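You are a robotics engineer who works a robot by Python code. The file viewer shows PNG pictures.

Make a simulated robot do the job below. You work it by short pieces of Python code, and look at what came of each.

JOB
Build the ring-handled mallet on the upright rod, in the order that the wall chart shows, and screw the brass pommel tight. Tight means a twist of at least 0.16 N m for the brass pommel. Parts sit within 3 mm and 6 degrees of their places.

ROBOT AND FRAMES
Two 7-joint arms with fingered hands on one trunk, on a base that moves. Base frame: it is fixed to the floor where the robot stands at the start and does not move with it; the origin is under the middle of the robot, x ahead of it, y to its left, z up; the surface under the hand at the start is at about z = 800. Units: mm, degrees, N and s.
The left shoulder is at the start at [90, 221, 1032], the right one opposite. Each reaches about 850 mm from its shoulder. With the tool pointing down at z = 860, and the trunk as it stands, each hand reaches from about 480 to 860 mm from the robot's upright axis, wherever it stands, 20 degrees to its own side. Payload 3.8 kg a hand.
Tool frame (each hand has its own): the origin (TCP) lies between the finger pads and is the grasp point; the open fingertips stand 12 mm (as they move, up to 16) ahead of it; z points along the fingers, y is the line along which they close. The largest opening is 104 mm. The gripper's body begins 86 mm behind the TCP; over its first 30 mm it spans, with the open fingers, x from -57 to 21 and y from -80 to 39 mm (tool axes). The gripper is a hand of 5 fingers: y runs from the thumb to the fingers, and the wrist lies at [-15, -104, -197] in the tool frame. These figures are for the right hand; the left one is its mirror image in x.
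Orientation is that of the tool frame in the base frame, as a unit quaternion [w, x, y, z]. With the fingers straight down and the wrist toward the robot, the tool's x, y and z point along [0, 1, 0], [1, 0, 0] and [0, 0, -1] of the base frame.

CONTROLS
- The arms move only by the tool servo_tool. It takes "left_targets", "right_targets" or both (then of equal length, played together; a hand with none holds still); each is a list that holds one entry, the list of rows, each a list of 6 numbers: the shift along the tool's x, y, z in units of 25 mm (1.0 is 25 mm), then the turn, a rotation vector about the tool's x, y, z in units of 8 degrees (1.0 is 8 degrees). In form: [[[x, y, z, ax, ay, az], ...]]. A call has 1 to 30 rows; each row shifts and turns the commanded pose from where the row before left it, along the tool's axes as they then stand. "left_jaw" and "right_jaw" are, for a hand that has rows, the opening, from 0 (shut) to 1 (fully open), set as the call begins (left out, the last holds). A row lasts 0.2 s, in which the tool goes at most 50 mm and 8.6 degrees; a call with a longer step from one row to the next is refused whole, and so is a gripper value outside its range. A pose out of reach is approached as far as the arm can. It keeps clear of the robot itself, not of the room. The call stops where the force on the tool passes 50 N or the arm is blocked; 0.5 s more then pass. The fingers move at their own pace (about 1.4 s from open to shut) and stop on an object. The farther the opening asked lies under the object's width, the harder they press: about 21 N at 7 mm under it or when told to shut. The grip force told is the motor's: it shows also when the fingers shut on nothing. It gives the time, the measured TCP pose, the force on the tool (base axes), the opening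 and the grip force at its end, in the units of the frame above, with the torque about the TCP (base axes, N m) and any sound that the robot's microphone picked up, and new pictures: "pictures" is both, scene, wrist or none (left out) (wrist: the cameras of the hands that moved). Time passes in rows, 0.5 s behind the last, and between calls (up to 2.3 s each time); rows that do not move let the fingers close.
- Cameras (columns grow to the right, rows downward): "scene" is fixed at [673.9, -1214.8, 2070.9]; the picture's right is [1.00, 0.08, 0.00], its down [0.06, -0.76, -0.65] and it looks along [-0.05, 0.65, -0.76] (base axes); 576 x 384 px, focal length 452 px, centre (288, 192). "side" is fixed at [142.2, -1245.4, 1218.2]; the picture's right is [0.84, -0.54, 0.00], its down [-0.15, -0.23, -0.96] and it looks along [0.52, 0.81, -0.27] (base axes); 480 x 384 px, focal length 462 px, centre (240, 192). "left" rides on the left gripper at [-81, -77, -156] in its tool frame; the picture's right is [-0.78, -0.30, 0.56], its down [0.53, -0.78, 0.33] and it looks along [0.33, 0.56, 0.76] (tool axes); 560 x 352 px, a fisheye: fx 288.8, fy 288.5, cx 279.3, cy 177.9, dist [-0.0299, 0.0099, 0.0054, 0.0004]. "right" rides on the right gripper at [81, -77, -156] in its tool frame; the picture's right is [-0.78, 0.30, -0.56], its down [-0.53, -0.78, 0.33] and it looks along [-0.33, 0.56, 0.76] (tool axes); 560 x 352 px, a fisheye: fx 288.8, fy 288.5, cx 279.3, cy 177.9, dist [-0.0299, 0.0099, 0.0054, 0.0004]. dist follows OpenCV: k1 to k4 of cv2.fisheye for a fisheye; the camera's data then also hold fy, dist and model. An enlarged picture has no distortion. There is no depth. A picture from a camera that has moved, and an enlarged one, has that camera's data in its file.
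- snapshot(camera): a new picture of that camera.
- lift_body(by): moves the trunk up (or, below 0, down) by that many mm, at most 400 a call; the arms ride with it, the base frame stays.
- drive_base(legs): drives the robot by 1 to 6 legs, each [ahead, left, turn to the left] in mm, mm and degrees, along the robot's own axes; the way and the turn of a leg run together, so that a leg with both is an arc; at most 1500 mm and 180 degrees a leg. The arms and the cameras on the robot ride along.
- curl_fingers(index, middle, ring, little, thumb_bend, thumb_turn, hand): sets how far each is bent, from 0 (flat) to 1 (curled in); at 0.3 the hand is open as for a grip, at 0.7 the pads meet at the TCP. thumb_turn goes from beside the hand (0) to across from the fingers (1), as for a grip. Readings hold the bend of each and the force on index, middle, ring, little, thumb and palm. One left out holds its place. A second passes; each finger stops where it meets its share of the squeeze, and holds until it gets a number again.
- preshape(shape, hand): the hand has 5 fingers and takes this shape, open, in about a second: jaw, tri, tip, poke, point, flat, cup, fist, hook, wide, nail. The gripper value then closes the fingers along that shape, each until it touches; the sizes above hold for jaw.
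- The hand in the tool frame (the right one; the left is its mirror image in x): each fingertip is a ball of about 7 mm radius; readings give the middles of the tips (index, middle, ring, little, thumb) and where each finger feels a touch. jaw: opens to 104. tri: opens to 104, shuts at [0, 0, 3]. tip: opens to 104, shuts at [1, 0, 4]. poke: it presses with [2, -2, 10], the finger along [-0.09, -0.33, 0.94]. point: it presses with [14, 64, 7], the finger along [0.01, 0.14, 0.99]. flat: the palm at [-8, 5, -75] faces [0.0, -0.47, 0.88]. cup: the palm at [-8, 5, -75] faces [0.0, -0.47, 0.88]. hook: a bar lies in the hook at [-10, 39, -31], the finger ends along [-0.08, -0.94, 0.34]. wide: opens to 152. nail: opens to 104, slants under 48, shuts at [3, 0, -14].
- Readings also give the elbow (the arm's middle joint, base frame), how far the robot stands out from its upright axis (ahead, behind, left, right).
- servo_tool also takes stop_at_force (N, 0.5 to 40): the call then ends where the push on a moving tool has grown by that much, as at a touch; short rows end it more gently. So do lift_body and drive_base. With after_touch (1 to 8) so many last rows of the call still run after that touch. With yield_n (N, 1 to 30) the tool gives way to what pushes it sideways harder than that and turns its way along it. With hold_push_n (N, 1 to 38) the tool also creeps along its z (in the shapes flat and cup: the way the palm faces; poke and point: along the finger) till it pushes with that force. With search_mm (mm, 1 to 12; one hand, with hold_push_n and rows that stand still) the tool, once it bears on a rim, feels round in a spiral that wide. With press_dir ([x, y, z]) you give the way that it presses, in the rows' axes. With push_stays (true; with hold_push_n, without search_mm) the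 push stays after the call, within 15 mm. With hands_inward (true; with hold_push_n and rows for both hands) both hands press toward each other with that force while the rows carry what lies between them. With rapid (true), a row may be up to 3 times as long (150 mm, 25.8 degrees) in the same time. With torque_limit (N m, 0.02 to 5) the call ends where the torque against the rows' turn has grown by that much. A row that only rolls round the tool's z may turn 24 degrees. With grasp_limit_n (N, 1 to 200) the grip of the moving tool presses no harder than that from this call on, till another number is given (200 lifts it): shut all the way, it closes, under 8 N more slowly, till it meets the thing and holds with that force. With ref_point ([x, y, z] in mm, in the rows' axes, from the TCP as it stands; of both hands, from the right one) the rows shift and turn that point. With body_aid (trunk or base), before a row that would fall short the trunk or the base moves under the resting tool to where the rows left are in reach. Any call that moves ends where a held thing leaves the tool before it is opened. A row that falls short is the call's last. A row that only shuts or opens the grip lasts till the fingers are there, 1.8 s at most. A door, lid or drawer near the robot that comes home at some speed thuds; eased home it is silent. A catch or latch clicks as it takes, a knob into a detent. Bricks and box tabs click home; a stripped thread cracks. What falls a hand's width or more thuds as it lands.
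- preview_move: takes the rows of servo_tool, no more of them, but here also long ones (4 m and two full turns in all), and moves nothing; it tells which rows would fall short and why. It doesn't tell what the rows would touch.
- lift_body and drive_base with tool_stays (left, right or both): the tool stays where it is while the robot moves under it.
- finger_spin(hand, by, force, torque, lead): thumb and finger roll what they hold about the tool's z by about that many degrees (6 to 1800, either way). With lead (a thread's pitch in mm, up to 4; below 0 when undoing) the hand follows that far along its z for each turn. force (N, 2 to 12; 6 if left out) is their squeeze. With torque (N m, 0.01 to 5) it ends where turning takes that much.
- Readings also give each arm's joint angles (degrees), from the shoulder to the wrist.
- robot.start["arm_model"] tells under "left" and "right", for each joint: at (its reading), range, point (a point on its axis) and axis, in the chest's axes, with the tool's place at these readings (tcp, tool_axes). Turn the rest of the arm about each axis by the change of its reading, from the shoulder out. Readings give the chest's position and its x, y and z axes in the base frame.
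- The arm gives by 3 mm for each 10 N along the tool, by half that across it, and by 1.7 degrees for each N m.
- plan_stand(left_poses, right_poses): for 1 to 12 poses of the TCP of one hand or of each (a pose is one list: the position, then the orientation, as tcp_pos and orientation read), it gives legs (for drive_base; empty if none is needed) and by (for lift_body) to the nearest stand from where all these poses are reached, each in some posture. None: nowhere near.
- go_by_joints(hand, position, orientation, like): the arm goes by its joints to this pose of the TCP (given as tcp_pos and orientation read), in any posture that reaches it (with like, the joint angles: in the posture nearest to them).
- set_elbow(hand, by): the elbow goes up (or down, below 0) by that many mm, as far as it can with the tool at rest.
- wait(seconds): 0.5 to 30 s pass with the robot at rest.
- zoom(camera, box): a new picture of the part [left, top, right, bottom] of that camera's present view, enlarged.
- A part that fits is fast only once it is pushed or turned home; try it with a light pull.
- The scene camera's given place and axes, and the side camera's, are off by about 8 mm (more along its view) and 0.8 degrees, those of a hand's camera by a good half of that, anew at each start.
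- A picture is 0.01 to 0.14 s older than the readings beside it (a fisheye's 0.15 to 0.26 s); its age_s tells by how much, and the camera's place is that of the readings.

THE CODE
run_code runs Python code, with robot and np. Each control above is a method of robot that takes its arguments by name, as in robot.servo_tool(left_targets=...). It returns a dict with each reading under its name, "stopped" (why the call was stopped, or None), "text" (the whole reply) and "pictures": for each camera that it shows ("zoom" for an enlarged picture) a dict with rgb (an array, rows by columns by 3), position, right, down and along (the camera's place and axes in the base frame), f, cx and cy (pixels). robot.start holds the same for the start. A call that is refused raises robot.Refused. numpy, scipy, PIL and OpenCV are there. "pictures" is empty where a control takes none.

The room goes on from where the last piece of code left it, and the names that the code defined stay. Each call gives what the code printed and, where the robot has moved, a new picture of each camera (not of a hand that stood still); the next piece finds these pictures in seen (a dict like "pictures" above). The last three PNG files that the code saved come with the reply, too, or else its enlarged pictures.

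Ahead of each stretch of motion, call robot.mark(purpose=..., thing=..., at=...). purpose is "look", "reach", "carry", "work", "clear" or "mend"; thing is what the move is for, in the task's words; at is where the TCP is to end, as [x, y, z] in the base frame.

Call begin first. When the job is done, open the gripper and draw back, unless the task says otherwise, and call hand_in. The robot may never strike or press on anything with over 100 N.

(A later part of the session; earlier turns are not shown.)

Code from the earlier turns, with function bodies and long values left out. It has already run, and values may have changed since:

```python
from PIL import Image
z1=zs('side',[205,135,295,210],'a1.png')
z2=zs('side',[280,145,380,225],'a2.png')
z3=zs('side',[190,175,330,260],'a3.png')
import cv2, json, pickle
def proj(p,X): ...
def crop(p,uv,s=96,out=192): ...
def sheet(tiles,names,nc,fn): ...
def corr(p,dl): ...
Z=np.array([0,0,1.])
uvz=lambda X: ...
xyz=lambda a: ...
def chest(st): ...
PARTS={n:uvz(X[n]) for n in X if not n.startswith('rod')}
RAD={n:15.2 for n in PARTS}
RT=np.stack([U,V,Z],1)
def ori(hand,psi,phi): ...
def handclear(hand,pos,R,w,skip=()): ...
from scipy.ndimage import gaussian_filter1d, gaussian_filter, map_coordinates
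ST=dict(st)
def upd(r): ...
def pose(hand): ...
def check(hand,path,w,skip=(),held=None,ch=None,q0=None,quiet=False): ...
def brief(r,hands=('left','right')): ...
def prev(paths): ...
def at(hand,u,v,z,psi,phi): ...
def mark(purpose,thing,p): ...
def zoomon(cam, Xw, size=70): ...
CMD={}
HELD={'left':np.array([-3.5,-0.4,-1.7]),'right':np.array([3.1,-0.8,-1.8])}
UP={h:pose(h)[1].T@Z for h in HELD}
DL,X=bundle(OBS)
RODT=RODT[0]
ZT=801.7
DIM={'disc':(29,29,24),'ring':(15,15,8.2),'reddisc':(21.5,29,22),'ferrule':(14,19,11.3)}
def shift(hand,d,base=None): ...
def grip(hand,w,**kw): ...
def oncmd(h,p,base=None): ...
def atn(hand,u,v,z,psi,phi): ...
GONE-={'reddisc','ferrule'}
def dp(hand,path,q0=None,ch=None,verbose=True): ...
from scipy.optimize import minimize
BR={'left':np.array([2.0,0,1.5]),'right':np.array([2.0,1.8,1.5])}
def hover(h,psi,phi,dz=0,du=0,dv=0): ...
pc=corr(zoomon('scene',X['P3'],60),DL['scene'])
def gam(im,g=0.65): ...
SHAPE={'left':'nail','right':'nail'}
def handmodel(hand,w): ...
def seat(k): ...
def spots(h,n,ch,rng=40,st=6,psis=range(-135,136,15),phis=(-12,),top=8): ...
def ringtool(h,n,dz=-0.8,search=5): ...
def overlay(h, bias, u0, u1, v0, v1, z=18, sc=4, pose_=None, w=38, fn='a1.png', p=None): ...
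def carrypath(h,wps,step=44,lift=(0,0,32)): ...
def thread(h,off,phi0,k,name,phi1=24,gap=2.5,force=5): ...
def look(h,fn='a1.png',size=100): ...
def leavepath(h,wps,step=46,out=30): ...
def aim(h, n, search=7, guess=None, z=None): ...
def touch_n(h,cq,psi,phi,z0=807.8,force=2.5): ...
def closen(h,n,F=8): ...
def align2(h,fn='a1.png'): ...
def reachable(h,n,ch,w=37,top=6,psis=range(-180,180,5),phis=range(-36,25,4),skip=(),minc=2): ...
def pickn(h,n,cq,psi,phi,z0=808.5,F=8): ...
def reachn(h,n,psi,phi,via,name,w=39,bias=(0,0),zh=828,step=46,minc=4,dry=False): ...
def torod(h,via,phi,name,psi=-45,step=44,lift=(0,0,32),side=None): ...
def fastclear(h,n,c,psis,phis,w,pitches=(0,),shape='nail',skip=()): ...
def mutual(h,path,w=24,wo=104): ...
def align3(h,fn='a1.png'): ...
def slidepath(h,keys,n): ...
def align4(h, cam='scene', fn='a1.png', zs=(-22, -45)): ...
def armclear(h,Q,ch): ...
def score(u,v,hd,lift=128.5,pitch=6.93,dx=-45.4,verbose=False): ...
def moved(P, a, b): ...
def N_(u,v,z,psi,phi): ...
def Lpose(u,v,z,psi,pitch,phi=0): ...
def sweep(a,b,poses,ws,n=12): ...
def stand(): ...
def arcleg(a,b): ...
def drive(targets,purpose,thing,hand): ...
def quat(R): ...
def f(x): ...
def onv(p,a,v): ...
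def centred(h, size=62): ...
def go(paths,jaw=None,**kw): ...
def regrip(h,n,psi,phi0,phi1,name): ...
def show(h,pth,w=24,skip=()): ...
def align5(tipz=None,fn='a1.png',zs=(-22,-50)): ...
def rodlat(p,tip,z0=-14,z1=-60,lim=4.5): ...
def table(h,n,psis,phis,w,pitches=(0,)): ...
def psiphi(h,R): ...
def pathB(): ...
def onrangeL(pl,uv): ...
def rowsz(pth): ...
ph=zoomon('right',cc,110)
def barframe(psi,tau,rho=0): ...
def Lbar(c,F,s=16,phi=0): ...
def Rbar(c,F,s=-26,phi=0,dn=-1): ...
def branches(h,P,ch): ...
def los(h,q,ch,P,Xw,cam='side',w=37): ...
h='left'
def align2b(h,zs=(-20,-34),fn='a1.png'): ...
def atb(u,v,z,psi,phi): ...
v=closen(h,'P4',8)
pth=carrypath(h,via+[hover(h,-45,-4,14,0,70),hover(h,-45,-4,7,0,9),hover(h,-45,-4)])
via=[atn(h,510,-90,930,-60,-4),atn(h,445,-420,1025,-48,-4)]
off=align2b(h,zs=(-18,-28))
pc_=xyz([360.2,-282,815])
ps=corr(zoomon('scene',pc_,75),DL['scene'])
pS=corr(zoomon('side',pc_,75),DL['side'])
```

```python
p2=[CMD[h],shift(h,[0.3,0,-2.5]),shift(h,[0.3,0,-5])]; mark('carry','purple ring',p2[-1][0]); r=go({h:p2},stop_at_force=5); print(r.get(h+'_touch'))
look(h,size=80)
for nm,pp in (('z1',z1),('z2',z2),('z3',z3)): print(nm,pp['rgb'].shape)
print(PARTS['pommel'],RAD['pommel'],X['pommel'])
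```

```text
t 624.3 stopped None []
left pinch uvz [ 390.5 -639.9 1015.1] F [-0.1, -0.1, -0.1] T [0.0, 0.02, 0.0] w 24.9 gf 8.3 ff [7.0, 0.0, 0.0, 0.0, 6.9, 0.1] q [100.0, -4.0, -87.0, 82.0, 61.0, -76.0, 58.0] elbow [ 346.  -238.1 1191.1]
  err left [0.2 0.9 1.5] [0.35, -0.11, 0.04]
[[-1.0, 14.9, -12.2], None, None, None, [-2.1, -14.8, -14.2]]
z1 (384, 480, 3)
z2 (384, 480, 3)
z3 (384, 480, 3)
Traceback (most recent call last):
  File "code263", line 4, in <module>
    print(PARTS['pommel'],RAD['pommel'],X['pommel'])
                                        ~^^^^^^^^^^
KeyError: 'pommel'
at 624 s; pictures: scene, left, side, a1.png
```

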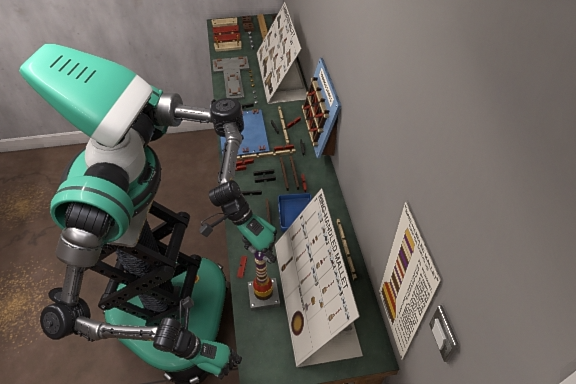

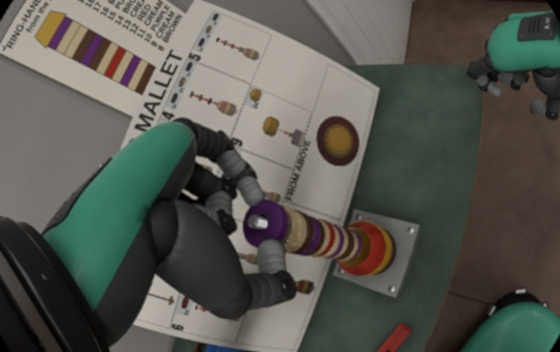

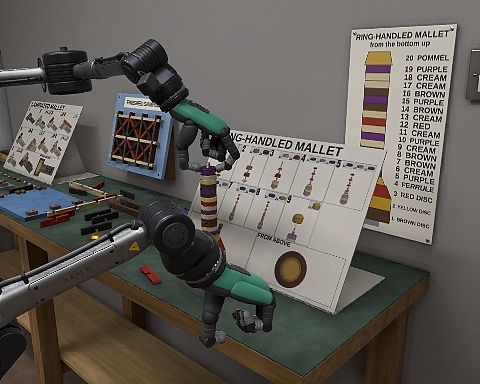

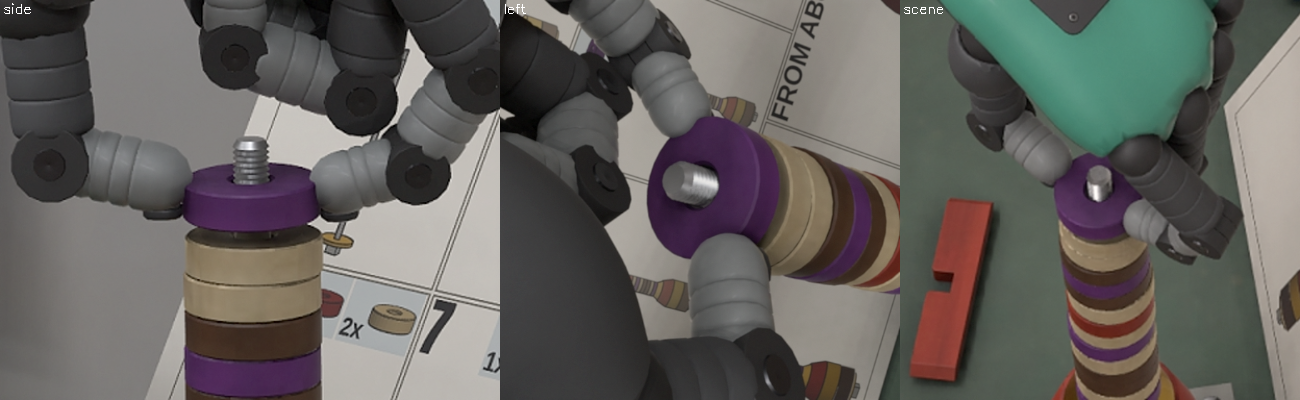

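```python
PARTS['stack']=np.array([390.8,-642.3,1030.]); pq=PARTS['pommel']
pth=leavepath(h,[at(h,400,-480,1010,-45,0),at(h,pq[0],pq[1]-10,900,-45,0),at(h,pq[0],pq[1],858,-45,0)],step=46)
res=check(h,pth[2:],40,skip=('pommel',)); dp(h,pth); r=prev({h:pth}); print(rowsz(pth),[handclear(h,p,R,40)[0] for p,R in pth])
SHAPE[h]='tip'; print(handclear(h,*pth[-1],104),[handclear(h,*at(h,pq[0],pq[1],z,-45,0),48,('pommel',)) for z in (840,825,810)]); SHAPE[h]='nail'
assert res['hand'][0][0]>5 and 'every row' in r['text']
mark('reach','brass pommel',pth[-1][0]); r=go({h:pth},{h:40}); assert r['stopped'] is None
r=upd(robot.preshape(shape='tip',hand=h)); SHAPE[h]='tip'; brief(r,(h,)); print(r[h+'_fingertips'])
ph=oncmd(h,zoomon(h,xyz([360.2,-282,815]),70)); ps=corr(zoomon('side',RODT-15*Z,70),DL['side']); pc=corr(zoomon('scene',xyz([360.2,-282,815]),70),DL['scene'])
sheet([cv2.resize(gam(ph['rgb'],.8),(500,500)),cv2.resize(gam(ps['rgb'],.8),(625,500)),cv2.resize(gam(pc['rgb'],.8),(750,500))[:,125:625]],['left','side','scene'],3,'a1.png')
```

```text
left 11 rows {'hand': ((12.4, 'tip', 'stack'), 1), 'arm': (192, 'rod', 1), 'margin': [29, 37, 33, 25, 18, 11, 6, 1, -1, 0, 1], 'q': [94.0, 73.0, -115.0, 143.0, 36.0, -50.0, 58.0]}
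no IK at row 11 245.151985806591
preview: left hand would fall short: row 11 (row 11: joint 4 at its end (1 is at the shoulder); short by 11.0 mm and 0.0 degrees; another posture of the arm reaches the last pose; with body_aid the robot looks for a place from which the rows are in reach)
left fingertips at the last pose, as now bent (base frame): [[436.0, -195.0, 880.0], [421.0, -175.0, 925.0], [429.0, -160.0, 933.0], [434.0, -150.0, 938.0], [402.0, -175.0, 881.0]]
(np.float64(42.52751750617139), np.float64(1.002450718064223)) [-1.6, -1.6, 8.7, 21.8, 47.1, 78.0, 97.2, 99.0, 99.0, 99.0, 99.0, 83.2, 56.3, 44.2]
(46.5, 'tip', 'pommel') [(42.7, 'tip', 'bar13'), (33.3, 'idx', 'table'), (18.3, 'idx', 'table')]
Traceback (most recent call last):
  File "code264", line 5, in <module>
    assert res['hand'][0][0]>5 and 'every row' in r['text']
           ^^^^^^^^^^^^^^^^^^^^^^^^^^^^^^^^^^^^^^^^^^^^^^^^
AssertionError
at 624 s; pictures: scene, side
```

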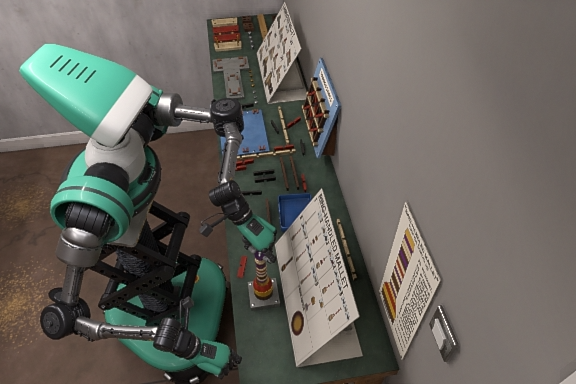

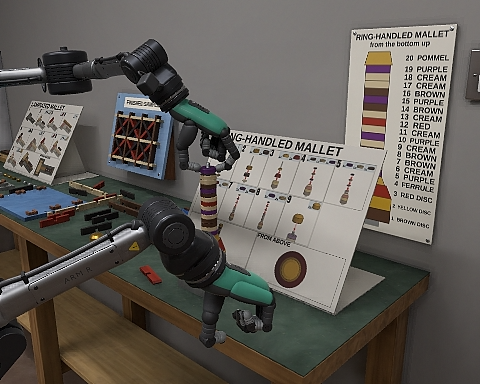

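```python
SA=stand(); chA=chest(ST); qR=np.array(ST['right_joint angles'])
def mg(h,P,ch):
    b=branches(h,P,ch); return b[-1][0] if -1 in b else None
psis=list(range(-120,41,15)); print('psi',psis)
for S_ in (SA,(-80,-340,-14),(-120,-350,-14),(-120,-400,-14),(-100,-400,-5),(-130,-370,-10)):
    ch=moved(chA,SA,S_); print('stand',np.round(S_),'los',los('right',qR,ch,moved(CMD['right'],SA,S_),RODT+10*Z))
    print('  pommel low ',[mg(h,at(h,pq[0],pq[1],812,ps_,0),ch) for ps_ in psis])
    print('  pommel high',[mg(h,at(h,pq[0],pq[1],880,ps_,0),ch) for ps_ in psis])
    print('  rod        ',[mg(h,at(h,390.7,-641.8,1050,ps_,0),ch) for ps_ in psis])
    F=barframe(-5,35); c=xyz([380,-460,930])
    print('  bar: L pick',mg('left',Lbar(xyz([335,-526,806]),barframe(-16,0)),ch),'R place',mg('right',Rbar(xyz([345,-531,811]),barframe(-10,90)),ch),'handover',mg('left',Lbar(c,F),ch),mg('right',Rbar(c,F),ch))
```

```text
psi [-120, -105, -90, -75, -60, -45, -30, -15, 0, 15, 30]
stand [ -15. -325.  -15.] los 47
  pommel low  [29, 24, 18, 13, 9, 5, 4, 4, 5, 8, 13]
  pommel high [24, 18, 13, 7, 2, None, None, None, None, 2, 7]
  rod         [16, 21, 24, 25, 24, 21, 17, 11, 5, None, None]
  bar: L pick 31 R place 12 handover 38 7
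stand [ -80 -340  -14] los 77
  pommel low  [44, 38, 32, 26, 21, 17, 14, 13, 14, 16, 21]
  pommel high [39, 33, 26, 20, 15, 11, 8, 7, 8, 11, 15]
  rod         [7, 18, 23, 25, 25, 23, 19, 14, 8, 0, None]
  bar: L pick 37 R place 24 handover 38 17
stand [-120 -350  -14] los 98
  pommel low  [47, 47, 41, 34, 29, 24, 21, 19, 20, 22, 26]
  pommel high [43, 42, 35, 29, 23, 18, 15, 14, 14, 17, 21]
  rod         [None, 12, 21, 24, 25, 23, 20, 15, 9, 0, None]
  bar: L pick 41 R place 33 handover 38 25
stand [-120 -400  -14] los 80
  pommel low  [45, 47, 40, 34, 28, 23, 19, 17, 17, 18, 21]
  pommel high [41, 42, 35, 29, 23, 18, 14, 11, 11, 12, 16]
  rod         [18, 27, 32, 35, 36, 34, 31, 26, 21, 14, 7]
  bar: L pick 38 R place 34 handover 37 28
stand [-100 -400   -5] los 42
  pommel low  [45, 50, 43, 37, 31, 26, 22, 20, 20, 21, 25]
  pommel high [41, 45, 38, 32, 26, 20, 17, 14, 14, 16, 19]
  rod         [None, 13, 19, 22, 23, 22, 19, 14, 9, 2, None]
  bar: L pick 40 R place 23 handover 38 19
stand [-130 -370  -10] los 80
  pommel low  [46, 52, 46, 40, 34, 29, 25, 23, 23, 25, 29]
  pommel high [42, 48, 41, 34, 28, 23, 20, 18, 18, 20, 24]
  rod         [None, None, 16, 21, 22, 21, 18, 13, 7, None, None]
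  bar: L pick 40 R place 32 handover 38 25
at 624 s; pictures: none, as the robot has not moved
```

```python
SC=(-120,-400,SA[2]); Pend=at(h,pq[0],pq[1],862,-58,0); Ppre=moved(Pend,SC,SA); print(uvz(Ppre[0]))
pth=leavepath(h,[at(h,425,-470,1015,-50,0),(Ppre[0]+xyz([0,-25,45]),Ppre[1]),Ppre],step=46)
res=check(h,pth[2:],40); dp(h,pth); r=prev({h:pth}); print(rowsz(pth),[handclear(h,p,R,40)[0] for p,R in pth])
print(sweep(SA,SC,{'left':Ppre,'right':CMD['right']},{'left':40,'right':37}))
assert res['hand'][0][0]>5 and 'every row' in r['text']
mark('reach','brass pommel',pth[-1][0]); r=go({h:pth},{h:40}); assert r['stopped'] is None
ps=corr(zoomon('side',RODT-15*Z,70),DL['side']); pc=corr(zoomon('scene',xyz([360.2,-282,815]),70),DL['scene']); ph=oncmd(h,zoomon(h,xyz([360.2,-282,815]),70))
sheet([cv2.resize(gam(ph['rgb'],.8),(500,500)),cv2.resize(gam(ps['rgb'],.8),(625,500)),cv2.resize(gam(pc['rgb'],.8),(750,500))[:,125:625]],['left','side','scene'],3,'a1.png')
```

```text
[ 465.7 -206.7  866. ]
left 12 rows {'hand': ((14.8, 'tip', 'stack'), 1), 'arm': (193, 'rod', 1), 'margin': [29, 39, 35, 29, 24, 21, 19, 18, 19, 20, 22, 23], 'q': [90.0, 81.0, -103.0, 121.0, 81.0, -37.0, -3.0]}
cost 1917 max step 13 min margin 18 min|q6| 37 end [90, 81, -103, 121, 81, -37, -3]
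preview: every row is in reach
left fingertips at the last pose, as now bent (base frame): [[517.0, -100.0, 886.0], [507.0, -77.0, 931.0], [518.0, -64.0, 938.0], [525.0, -55.0, 943.0], [488.0, -72.0, 887.0]]
(np.float64(44.18744041981946), np.float64(1.759653414719363)) [-1.6, -1.6, 9.1, 26.1, 56.2, 80.0, 83.0, 91.1, 89.3, 95.8, 99.0, 96.8, 74.9, 52.4, 44.7]
[((43.2, 'tip', 'tray'), 'left', np.float64(0.09)), ((51.0, 'idx', 'table'), 'right', np.float64(0.0))]
t 628.5 stopped None []
left pinch uvz [ 466.9 -204.5  867.6] F [-0.6, -0.1, 0.2] T [-0.03, -0.01, -0.01] w 41.2 gf 0.0 ff [0.1, 0.0, 0.0, 0.0, 0.0, 0.0] q [77.0, 81.0, -88.0, 122.0, 79.0, -40.0, -2.0] elbow [ 221.1  137.8 1151.8]
  err left [1.2 2.3 5.6] [0.43, -0.51, 0.21]
at 628 s; pictures: scene, left, side, a1.png
```

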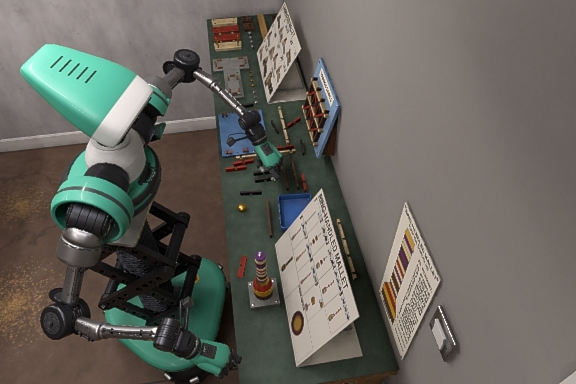

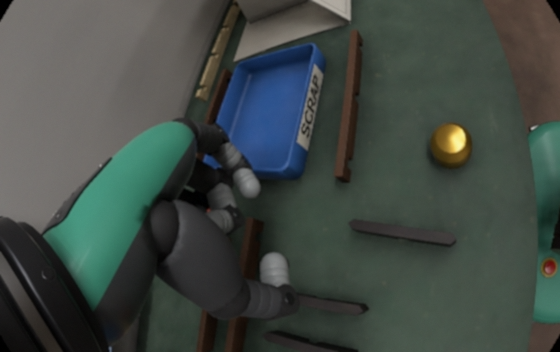

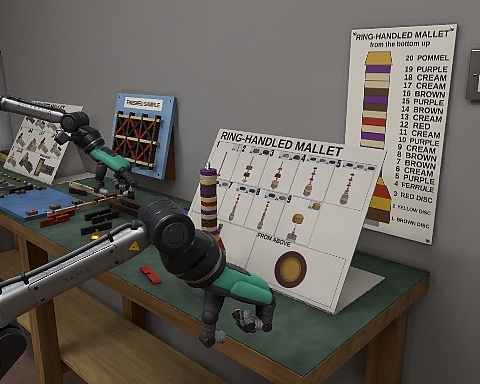

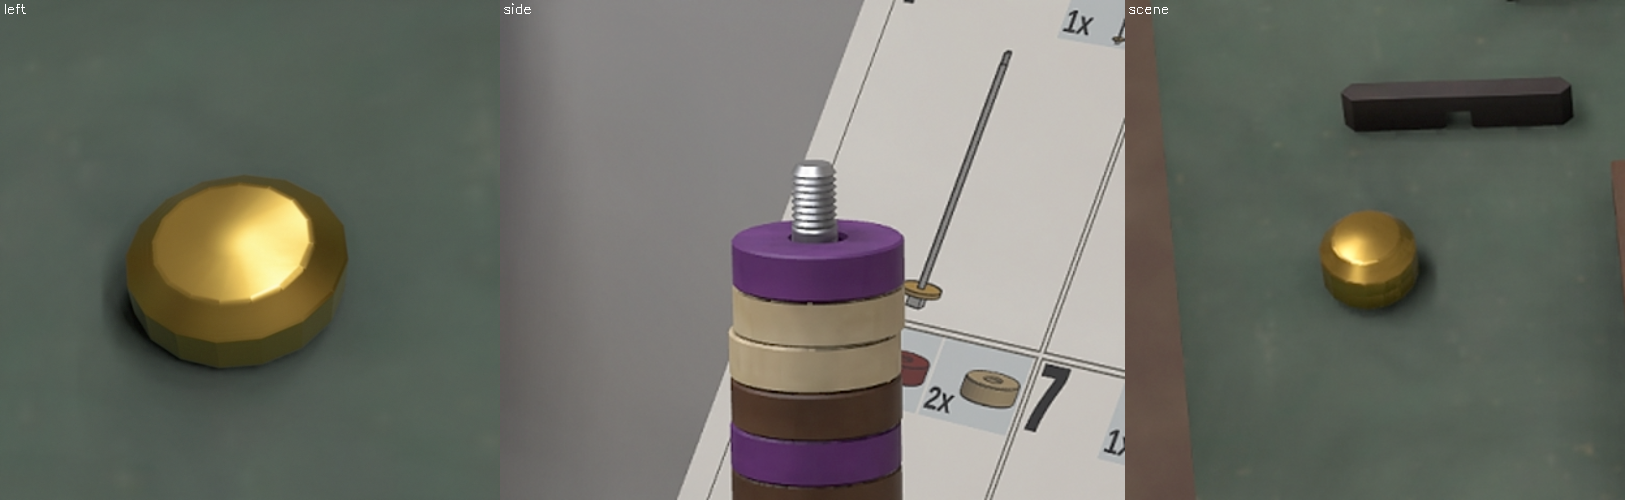

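```python
r=drive([SC],'reach','brass pommel','left')
r=upd(robot.preshape(shape='tip',hand=h)); SHAPE[h]='tip'; brief(r,(h,)); print(r[h+'_fingertips'])
for hh in ('left','right'): CMD[hh]=pose(hh)
print(psiphi(h,CMD[h][1]),np.round(CMD[h][1].T@RT,3))
ph=oncmd(h,zoomon(h,xyz([360.2,-282,815]),70)); ps=corr(zoomon('side',xyz([360.2,-282,815]),70),DL['side']); pc=corr(zoomon('scene',xyz([360.2,-282,815]),70),DL['scene'])
sheet([cv2.resize(gam(ph['rgb'],.8),(500,500)),cv2.resize(gam(ps['rgb'],.8),(625,500)),cv2.resize(gam(pc['rgb'],.8),(750,500))[:,125:625]],['left','side','scene'],3,'a1.png')
```

```text
legs [[-83.0, -99.4, 0.0]]
t 630.1 stopped None []
left pinch uvz [ 363. -278.  866.] F [0.0, -0.2, -0.4] T [-0.04, -0.02, 0.01] w 41.2 gf 0.1 ff [0.1, 0.0, 0.0, 0.0, 0.0, 0.0] q [77.0, 81.0, -88.0, 122.0, 79.0, -40.0, -2.0] elbow [ 116.1   61.6 1148.9]
right pinch uvz [ 141.6 -923.5  835.7] F [-0.4, 0.3, 1.0] T [-0.01, 0.02, 0.02] w 36.4 gf 0.1 ff [0.0, 0.0, 0.1, 0.1, 0.0, 0.1] q [-18.0, 34.0, 34.0, 120.0, 47.0, -72.0, -5.0] elbow [-252.8 -775.   950.8]
stand [-119.  -397.3  -14.4] [497.0, 391.0, 574.0, 506.0] [-14.3, -413.4, 1176.9]
  err left [ 2.1 -0.4  4. ] [0.17, -0.32, 0.01]
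  err right [-1.3 -3.2 -0.1] [-0.06, 0.1, -0.12]
t 631.0 stopped None []
left pinch uvz [ 360.8 -279.3  866.2] F [-0.1, -0.5, -0.4] T [0.01, 0.0, 0.0] w 100.4 gf 0.1 ff [0.0, 0.0, 0.0, 0.0, 0.0, 0.0] q [77.0, 81.0, -88.0, 122.0, 79.0, -40.0, -2.0] elbow [ 114.3   62.5 1148. ]
[[0.6, 56.5, 2.9], [7.0, -3.2, -47.3], [25.6, -6.8, -55.6], [36.1, -8.0, -61.2], [-2.4, -59.3, 1.7]]
(np.float64(-57.7), np.float64(-0.6)) [[ 0.8  0.5  0. ]
 [ 0.5 -0.8  0. ]
 [ 0.   0.  -1. ]]
at 631 s; pictures: scene, right, left, side, a1.png
```

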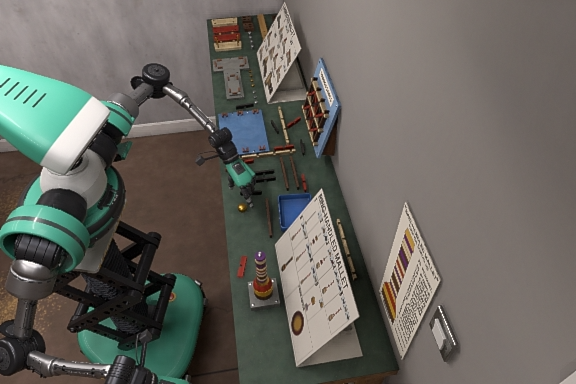

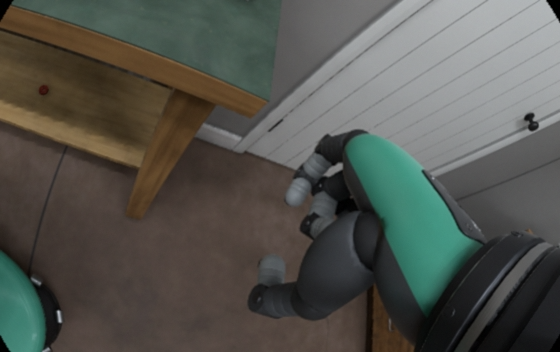

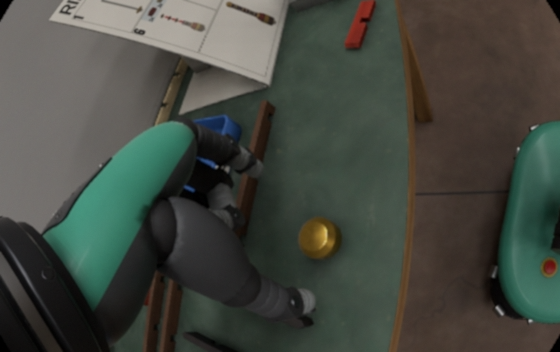

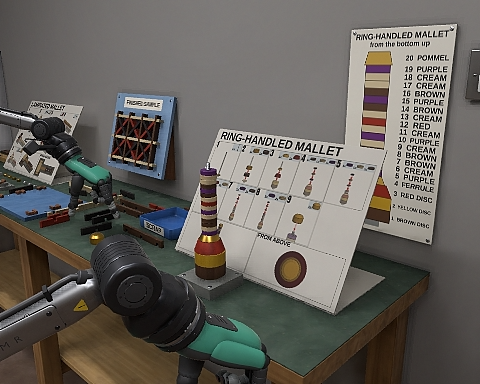

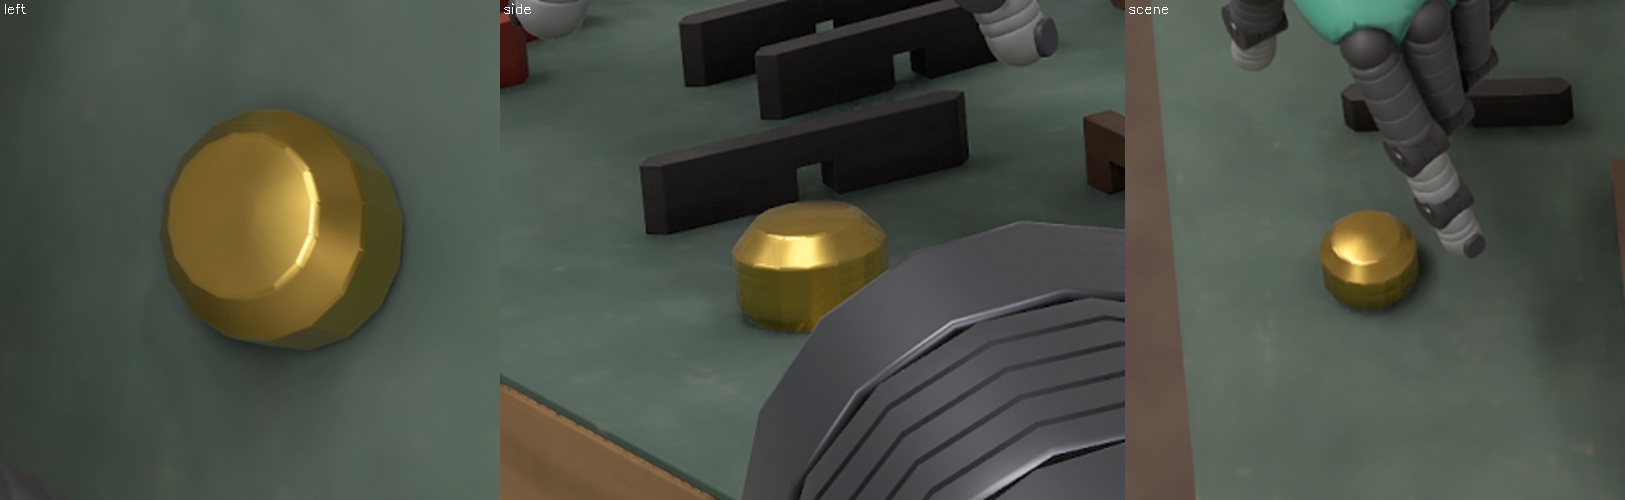

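```python
def pompts(pc,c,D,axis=Z):
    # c: centre of the underside; D=(Rb,Rs,hs,Rt,ht)
    Rb,Rs,hs,Rt,ht=D; e1=np.cross(axis,pc['position']-c); e1/=np.linalg.norm(e1); e2=np.cross(e1,axis)
    el=np.degrees(np.arcsin((pc['position']-c)@axis/np.linalg.norm(pc['position']-c)))
    a=np.linspace(0,2*np.pi,48,endpoint=False); cir=np.cos(a)[:,None]*e1+np.sin(a)[:,None]*e2; tan=-np.sin(a)[:,None]*e1+np.cos(a)[:,None]*e2
    k=list(range(25)) if el<45 else list(range(-8,33))
    P=[c+ht*axis+Rt*cir,c+hs*axis+Rs*cir[k],c+Rb*cir[:25]]; T=[tan,tan[k],tan[:25]]; t=np.linspace(.1,.9,10)[:,None]
    for sg in(1,-1):
        P.append(c+hs*t*axis+sg*(Rb+(Rs-Rb)*t)*e1); d=hs*axis+sg*(Rs-Rb)*e1; T.append(np.tile(d/np.linalg.norm(d),(10,1)))
    return np.vstack(P),np.vstack(T)
def grads(pc,c0):
    pxmm=np.linalg.norm(proj(pc,c0+pc['right'])-proj(pc,c0)); f=np.log(pc['rgb'].astype(float)+12); lv=[]
    for mm in(0.8,0.4,0.2):
        sg=max(0.8,mm*pxmm); lv.append((sg,[gaussian_filter(f[...,k],sg,order=(0,1)) for k in range(3)],[gaussian_filter(f[...,k],sg,order=(1,0)) for k in range(3)]))
    return lv
def edgescore(pc,lv,P,T):
    sg,gx,gy=lv; uv=proj(pc,P); t=proj(pc,P+0.1*T)-uv; t/=np.linalg.norm(t,axis=1)[:,None]; co=[uv[:,1],uv[:,0]]
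    g=np.sqrt(sum((-map_coordinates(gx[k],co,order=1)*t[:,1]+map_coordinates(gy[k],co,order=1)*t[:,0])**2 for k in range(3))); return np.tanh(g*sg/0.12).mean()
def pomtile(pc,c,D,axis=Z,size=62):
    pxmm=np.linalg.norm(proj(pc,c+pc['right'])-proj(pc,c)); size=size*pxmm; cc=proj(pc,c+axis*6); vis=(255*(crop(pc,cc,s=size,out=450)/255.)**0.75).astype(np.uint8)
    for a in proj(pc,pompts(pc,c,D,axis)[0]): cv2.circle(vis,tuple(int(round(z)) for z in (a-cc)*450/size+225),1,(0,255,255),-1)
    return vis
c0=xyz([360.2,-282,ZT]); pcs=[ph,ps,pc]; G=[grads(p_,c0) for p_ in pcs]
def un(x): return x[:5],[c0+xyz([x[5],x[6],x[7]]),c0+xyz([x[8],x[9],0]),c0+xyz([x[10],x[11],0])]
def f_(x,l):
    D,cs=un(x); return -sum(w*edgescore(p_,g[l],*pompts(p_,c,D)) for p_,g,c,w in zip(pcs,G,cs,(2,1,1)))+0.002*x[7]**2
rng=np.random.default_rng(0); x=np.array([16.5,17.5,16,12,22,0,0,0,0,0,0,0.])
for j in (5,8,10):
    b=min(([a,b_] for a in np.arange(-7,7.1,1) for b_ in np.arange(-7,7.1,1)),key=lambda t:f_(np.r_[x[:j],t,x[j+2:]],0)); x[j:j+2]=b
for l in (0,1,2): x=minimize(f_,x,args=(l,),method='Powell',options=dict(xtol=.02,ftol=1e-4,direc=np.eye(12)*0.5)).x if False else minimize(f_,x,args=(l,),method='Nelder-Mead',options=dict(initial_simplex=np.vstack([x,x+np.eye(12)*(1/(1+l))]),maxfev=1200,xatol=.02,fatol=1e-4)).x
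PD,cs=un(x); print(np.round(PD,1),[uvz(c) for c in cs],f_(x,2))
sheet([pomtile(p_,c,PD) for p_,c in zip(pcs,cs)],['left','side','scene'],3,'a1.png')
pr=robot.zoom(camera='right',box=[13,60,73,120])['pictures']['zoom']; st0=robot.start['pictures']
sheet([cv2.resize(gam(pr['rgb'],.7),(384,384)),gam(st0['side']['rgb'],.7),gam(robot.snapshot(camera='side')['pictures']['side']['rgb'],.7)],['right','start','now'],3,'a2.png')
```

```text
[16.5 16.7 14.1 12.  20.2] [array([ 357.5, -283.3,  802.3]), array([ 361.8, -278.2,  801.7]), array([ 358.9, -281.6,  801.7])] -3.1742982562578095
at 631 s; pictures: a1.png, a2.png
```

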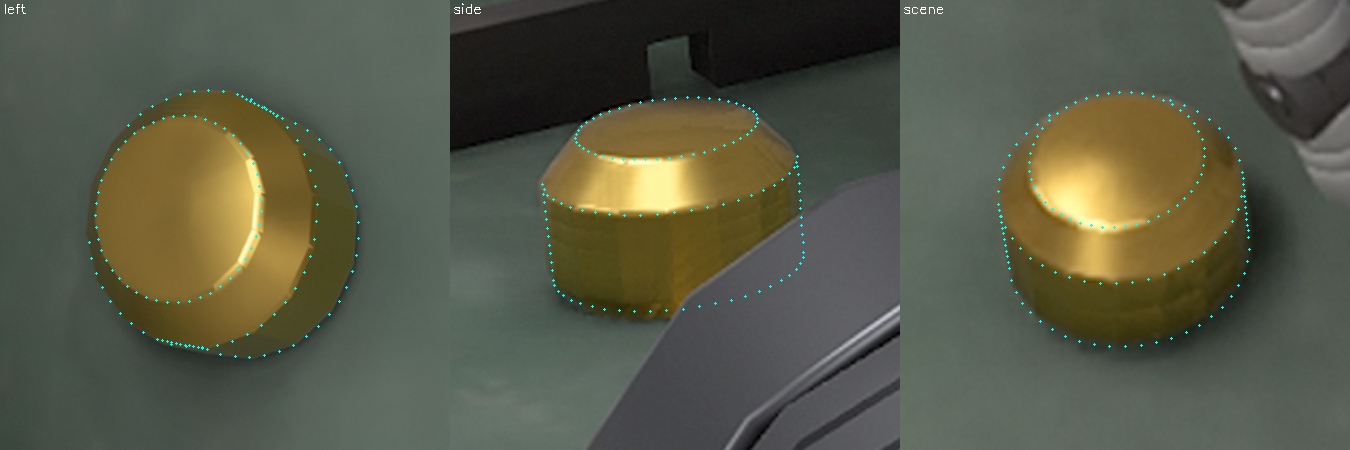

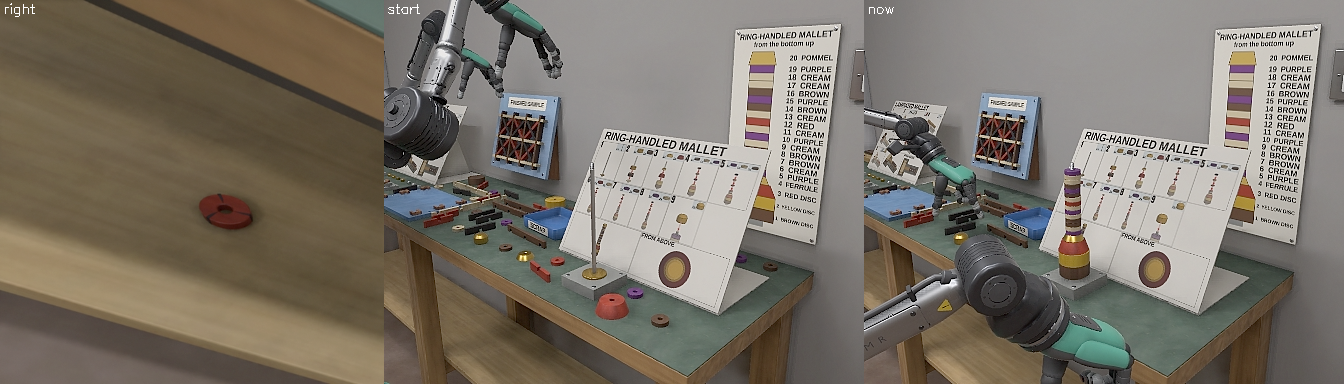

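```python
for w in (50,44,38,34,30):
    S,tag=handmodel(h,w); print(w,np.round(S[tag=='tip'],1).tolist())
```

```text
50 [[-1.0, 32.0, 3.0, 7.5], [-2.0, 33.1, -3.0, 7.5], [-3.0, 34.3, -9.0, 7.5], [-4.0, 35.4, -15.0, 7.5], [-1.0, 38.0, 1.0, 3.5], [-0.0, -32.0, 3.0, 7.5], [-0.5, -32.8, -2.8, 7.5], [-1.0, -33.7, -8.5, 7.5], [-1.5, -34.5, -14.2, 7.5], [-2.0, -35.3, -20.0, 7.5], [-0.0, -38.0, 1.0, 3.5]]
44 [[-1.0, 29.0, 3.0, 7.5], [-2.0, 30.5, -3.0, 7.5], [-3.0, 32.0, -9.0, 7.5], [-4.0, 33.5, -15.0, 7.5], [-1.0, 35.0, 1.0, 3.5], [-0.0, -29.0, 3.0, 7.5], [-0.5, -30.1, -2.8, 7.5], [-1.0, -31.1, -8.5, 7.5], [-1.5, -32.2, -14.2, 7.5], [-2.0, -33.2, -20.0, 7.5], [-0.0, -35.0, 1.0, 3.5]]
38 [[-1.0, 26.0, 3.0, 7.5], [-2.0, 27.9, -3.0, 7.5], [-3.0, 29.8, -9.0, 7.5], [-4.0, 31.7, -15.0, 7.5], [-1.0, 32.0, 1.0, 3.5], [-0.0, -26.0, 3.0, 7.5], [-0.5, -27.3, -2.8, 7.5], [-1.0, -28.6, -8.5, 7.5], [-1.5, -29.9, -14.2, 7.5], [-2.0, -31.2, -20.0, 7.5], [-0.0, -32.0, 1.0, 3.5]]
34 [[-1.0, 24.0, 3.0, 7.5], [-2.0, 26.2, -3.0, 7.5], [-3.0, 28.3, -9.0, 7.5], [-4.0, 30.5, -15.0, 7.5], [-1.0, 30.0, 1.0, 3.5], [-0.0, -24.0, 3.0, 7.5], [-0.5, -25.4, -2.8, 7.5], [-1.0, -26.9, -8.5, 7.5], [-1.5, -28.3, -14.2, 7.5], [-2.0, -29.8, -20.0, 7.5], [-0.0, -30.0, 1.0, 3.5]]
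30 [[-1.0, 22.0, 3.0, 7.5], [-2.0, 24.4, -3.0, 7.5], [-3.0, 26.8, -9.0, 7.5], [-4.0, 29.2, -15.0, 7.5], [-1.0, 28.0, 1.0, 3.5], [-0.0, -22.0, 3.0, 7.5], [-0.5, -23.6, -2.8, 7.5], [-1.0, -25.2, -8.5, 7.5], [-1.5, -26.8, -14.2, 7.5], [-2.0, -28.4, -20.0, 7.5], [-0.0, -28.0, 1.0, 3.5]]
at 631 s; pictures: none, as the robot has not moved
```

```python
cp=uvz(cs[0]); pth=[CMD[h]]+[at(h,cp[0],cp[1],z,-58,0) for z in (856,844,832,822,815,810.3)]
print(rowsz(pth)); check(h,pth,46,skip=('pommel',))
mark('reach','brass pommel',pth[-1][0]); r=go({h:pth},{h:46},stop_at_force=3); print(r[h+'_fingertips'],r.get(h+'_touch'))
def fitpom(pc,c0,search=4,zfree=True,axis=Z,wz=0.002):
    g=grads(pc,c0); f=lambda x,l:-edgescore(pc,g[l],*pompts(pc,c0+xyz([x[0],x[1],x[2]*zfree]),PD,axis))+wz*x[2]**2
    x=np.array(min(([a,b_,0] for a in np.arange(-search,search+.1,1) for b_ in np.arange(-search,search+.1,1)),key=lambda t:f(t,0)),float)
    for l in (0,1,2): x=minimize(f,x,args=(l,),method='Nelder-Mead',options=dict(initial_simplex=np.vstack([x,x+np.eye(3)/(1+l)]),xatol=.02,fatol=1e-4)).x
    c=c0+xyz([x[0],x[1],x[2]*zfree]); return c,-f(x,2),pomtile(pc,c,PD,axis)
ph=oncmd(h,zoomon(h,cs[0]+8*Z,75)); c,s_,t1=fitpom(ph,cs[0]); print(uvz(c),s_,'in tool',CMD[h][1].T@(c-CMD[h][0]))
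ps=corr(zoomon('side',xyz([360.2,-282,815]),70),DL['side']); t2=pomtile(ps,cs[1],PD,size=90)
sheet([t1,t2],['left','side'],2,'a1.png')
```

```text
(np.float64(12.0), np.float64(0.6938243951893913))
left 6 rows {'hand': ((18.6, 'idx', 'table'), 6), 'arm': (168, 'bar13', 6), 'margin': [23, 24, 25, 25, 26, 27], 'q': [64.0, 77.0, -83.0, 117.0, 73.0, -35.0, -2.0]}
t 634.3 stopped None []
left pinch uvz [ 357.5 -282.   810.1] F [0.6, -0.4, -0.5] T [-0.04, 0.02, 0.01] w 46.0 gf 0.0 ff [0.0, 0.0, 0.1, 0.0, 0.1, 0.0] q [72.0, 78.0, -91.0, 117.0, 74.0, -33.0, -2.0] elbow [ 124.3   52.9 1131.1]
  err left [ 0.1  1.3 -0.2] [0.06, 0.36, -0.15]
[[0.4, 30.2, 3.6], [7.0, -3.2, -47.3], [25.6, -6.8, -55.6], [36.1, -8.0, -61.2], [-1.0, -31.4, 3.0]] None
[ 357.1 -283.   804.1] 0.8277779068775588 in tool [-0.2 -0.4 10.2]
at 634 s; pictures: scene, left, side, a1.png
```

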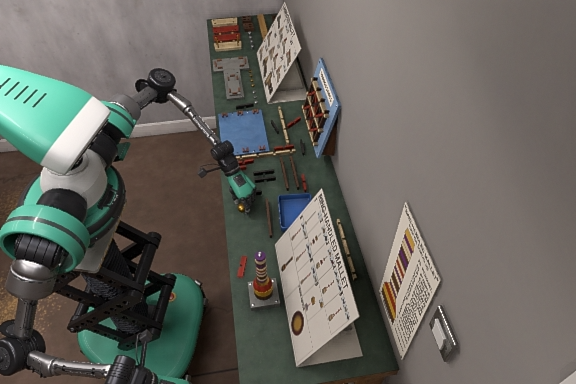

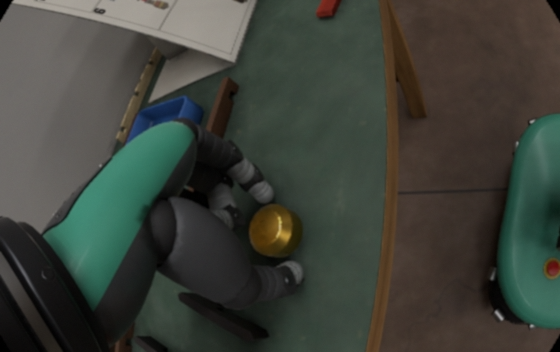

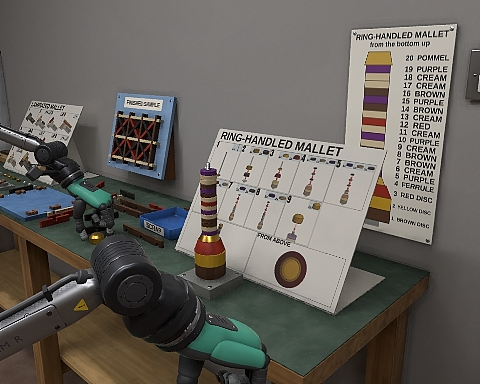

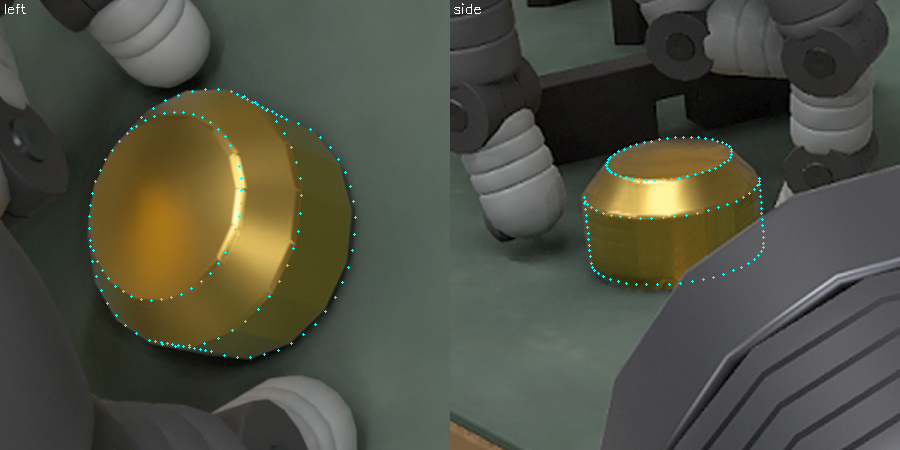

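```python
r=grip(h,0,grasp_limit_n=16); print(r[h+'_fingertips'],r.get(h+'_touch'))
ph=oncmd(h,zoomon(h,cs[0]+8*Z,75)); c,s_,t1=fitpom(ph,c); HELD[h]=CMD[h][1].T@(c-CMD[h][0]); UP[h]=CMD[h][1].T@Z; print(uvz(c),s_,'in tool',HELD[h]); GONE.add('pommel')
ps=corr(zoomon('side',xyz([360.2,-282,815]),70),DL['side']); t2=pomtile(ps,cs[1],PD,size=90)
sheet([t1,t2],['left','side'],2,'a1.png')
def pomhover(dz,du=0,dv=0,psi=-55): R=ori(h,psi,0); return xyz([390.7+du,-641.8+dv,1043+dz])-R@HELD[h],R
pth=carrypath(h,[at(h,372,-400,960,-57,0),pomhover(26,-3,70),pomhover(16,0,9),pomhover(9)]); res=check(h,pth[1:],34); dp(h,pth); r=prev({h:pth}); print(rowsz(pth),[handclear(h,p,R,34)[0] for p,R in pth],mutual(h,pth,34,37))
```

```text
t 635.9 stopped None []
left pinch uvz [ 357.6 -281.9  810.4] F [-0.9, 0.2, 0.5] T [0.01, 0.01, 0.02] w 28.9 gf 15.4 ff [12.8, 0.0, 0.0, 0.0, 13.2, 0.0] q [72.0, 78.0, -91.0, 117.0, 74.0, -33.0, -2.0] elbow [ 124.3   52.9 1131.1]
[[0.3, 20.1, 3.8], [8.0, -3.4, -52.0], [24.9, -8.1, -59.3], [35.4, -8.0, -66.2], [-0.2, -22.5, 3.2]] [[0.9, 16.1, 3.6], None, None, None, [-0.3, -17.1, 2.9]]
[ 358.7 -282.8  802. ] 0.7441117814377359 in tool [ 1.2  0.3 12.3]
left 15 rows {'hand': ((17.9, 'tip', 'rod'), 14), 'arm': (184, 'bar13', 1), 'margin': [25, 24, 23, 22, 23, 24, 27, 30, 35, 40, 41, 40, 37, 35, 34], 'q': [96.0, 11.0, -74.0, 78.0, 70.0, -72.0, 27.0]}
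cost 1309 max step 8 min margin 22 min|q6| 35 end [96, 11, -74, 78, 70, -72, 27]
preview: every row is in reach
left fingertips at the last pose, as now bent (base frame): [[551.0, -540.0, 1061.0], [539.0, -519.0, 1117.0], [547.0, -504.0, 1125.0], [553.0, -496.0, 1131.0], [519.0, -513.0, 1062.0]]
(np.float64(40.06149577537788), np.float64(0.38349559939395045)) [18.6, 24.6, 34.6, 45.7, 68.4, 89.8, 99.0, 99.0, 99.0, 99.0, 99.0, 78.7, 58.6, 40.5, 20.2, 17.9, 18.3] 305.7
at 636 s; pictures: scene, left, side, a1.png
```

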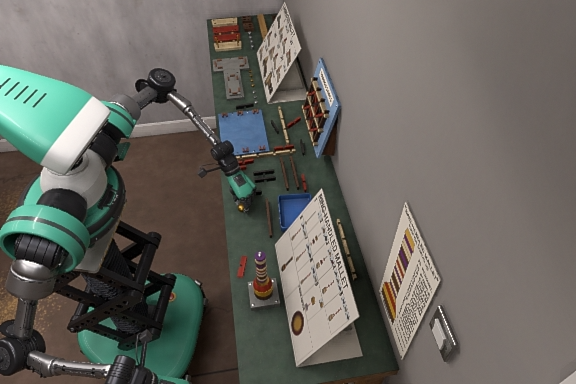

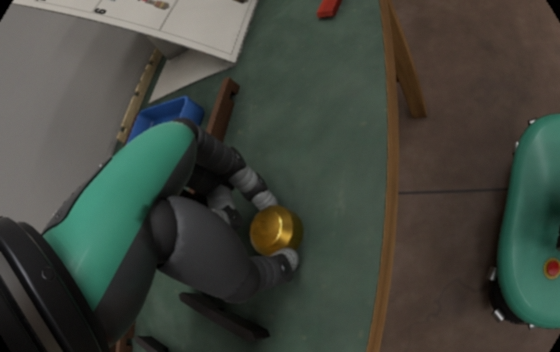

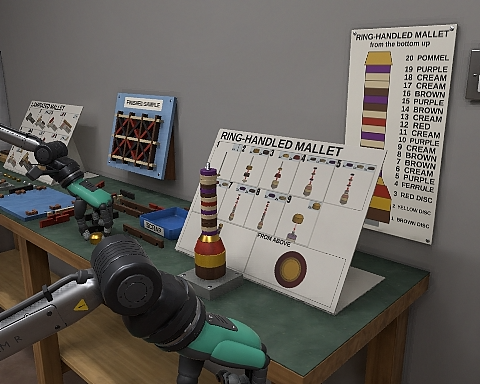

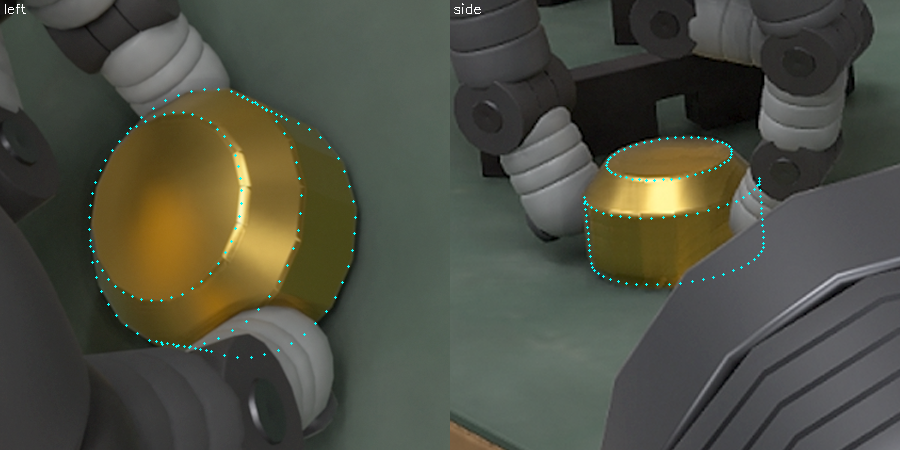

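```python
HELD[h]=np.array([0.5,-0.3,11.5])
pth=carrypath(h,[at(h,372,-400,960,-57,0),pomhover(26,-3,70),pomhover(16,0,9),pomhover(9)])
mark('carry','brass pommel',pth[-1][0]); r=go({h:pth}); print(r.get(h+'_touch'),r[h+'_fingertips'][0],r[h+'_fingertips'][4]); assert r['stopped'] is None
cc=CMD[h][0]+CMD[h][1]@HELD[h]
ph=oncmd(h,zoomon(h,cc-8*Z,100)); ps=corr(zoomon('side',cc,60),DL['side']); pc=corr(zoomon('scene',cc,60),DL['scene'])
sheet([cv2.resize(gam(ph['rgb'],.8),(500,500)),cv2.resize(gam(ps['rgb'],.8),(625,500)),cv2.resize(gam(pc['rgb'],.8),(750,500))[:,125:625]],['left','side','scene'],3,'a1.png')
```

```text
t 639.6 stopped None []
left pinch uvz [ 391.5 -643.4 1060.2] F [0.6, -0.1, -1.2] T [-0.01, -0.03, 0.03] w 27.5 gf 16.2 ff [13.8, 0.1, 0.0, 0.0, 13.8, 0.0] q [100.0, 12.0, -80.0, 78.0, 75.0, -68.0, 28.0] elbow [ 266.3 -234.1 1195. ]
  err left [ 1.1 -1.1  0.7] [-0.23, -0.04, -0.02]
[[-0.4, 16.0, 3.2], None, None, None, [-0.1, -17.8, 2.7]] [-0.9, 20.4, 4.1] [-1.2, -21.6, 2.9]
at 640 s; pictures: scene, left, side, a1.png
```

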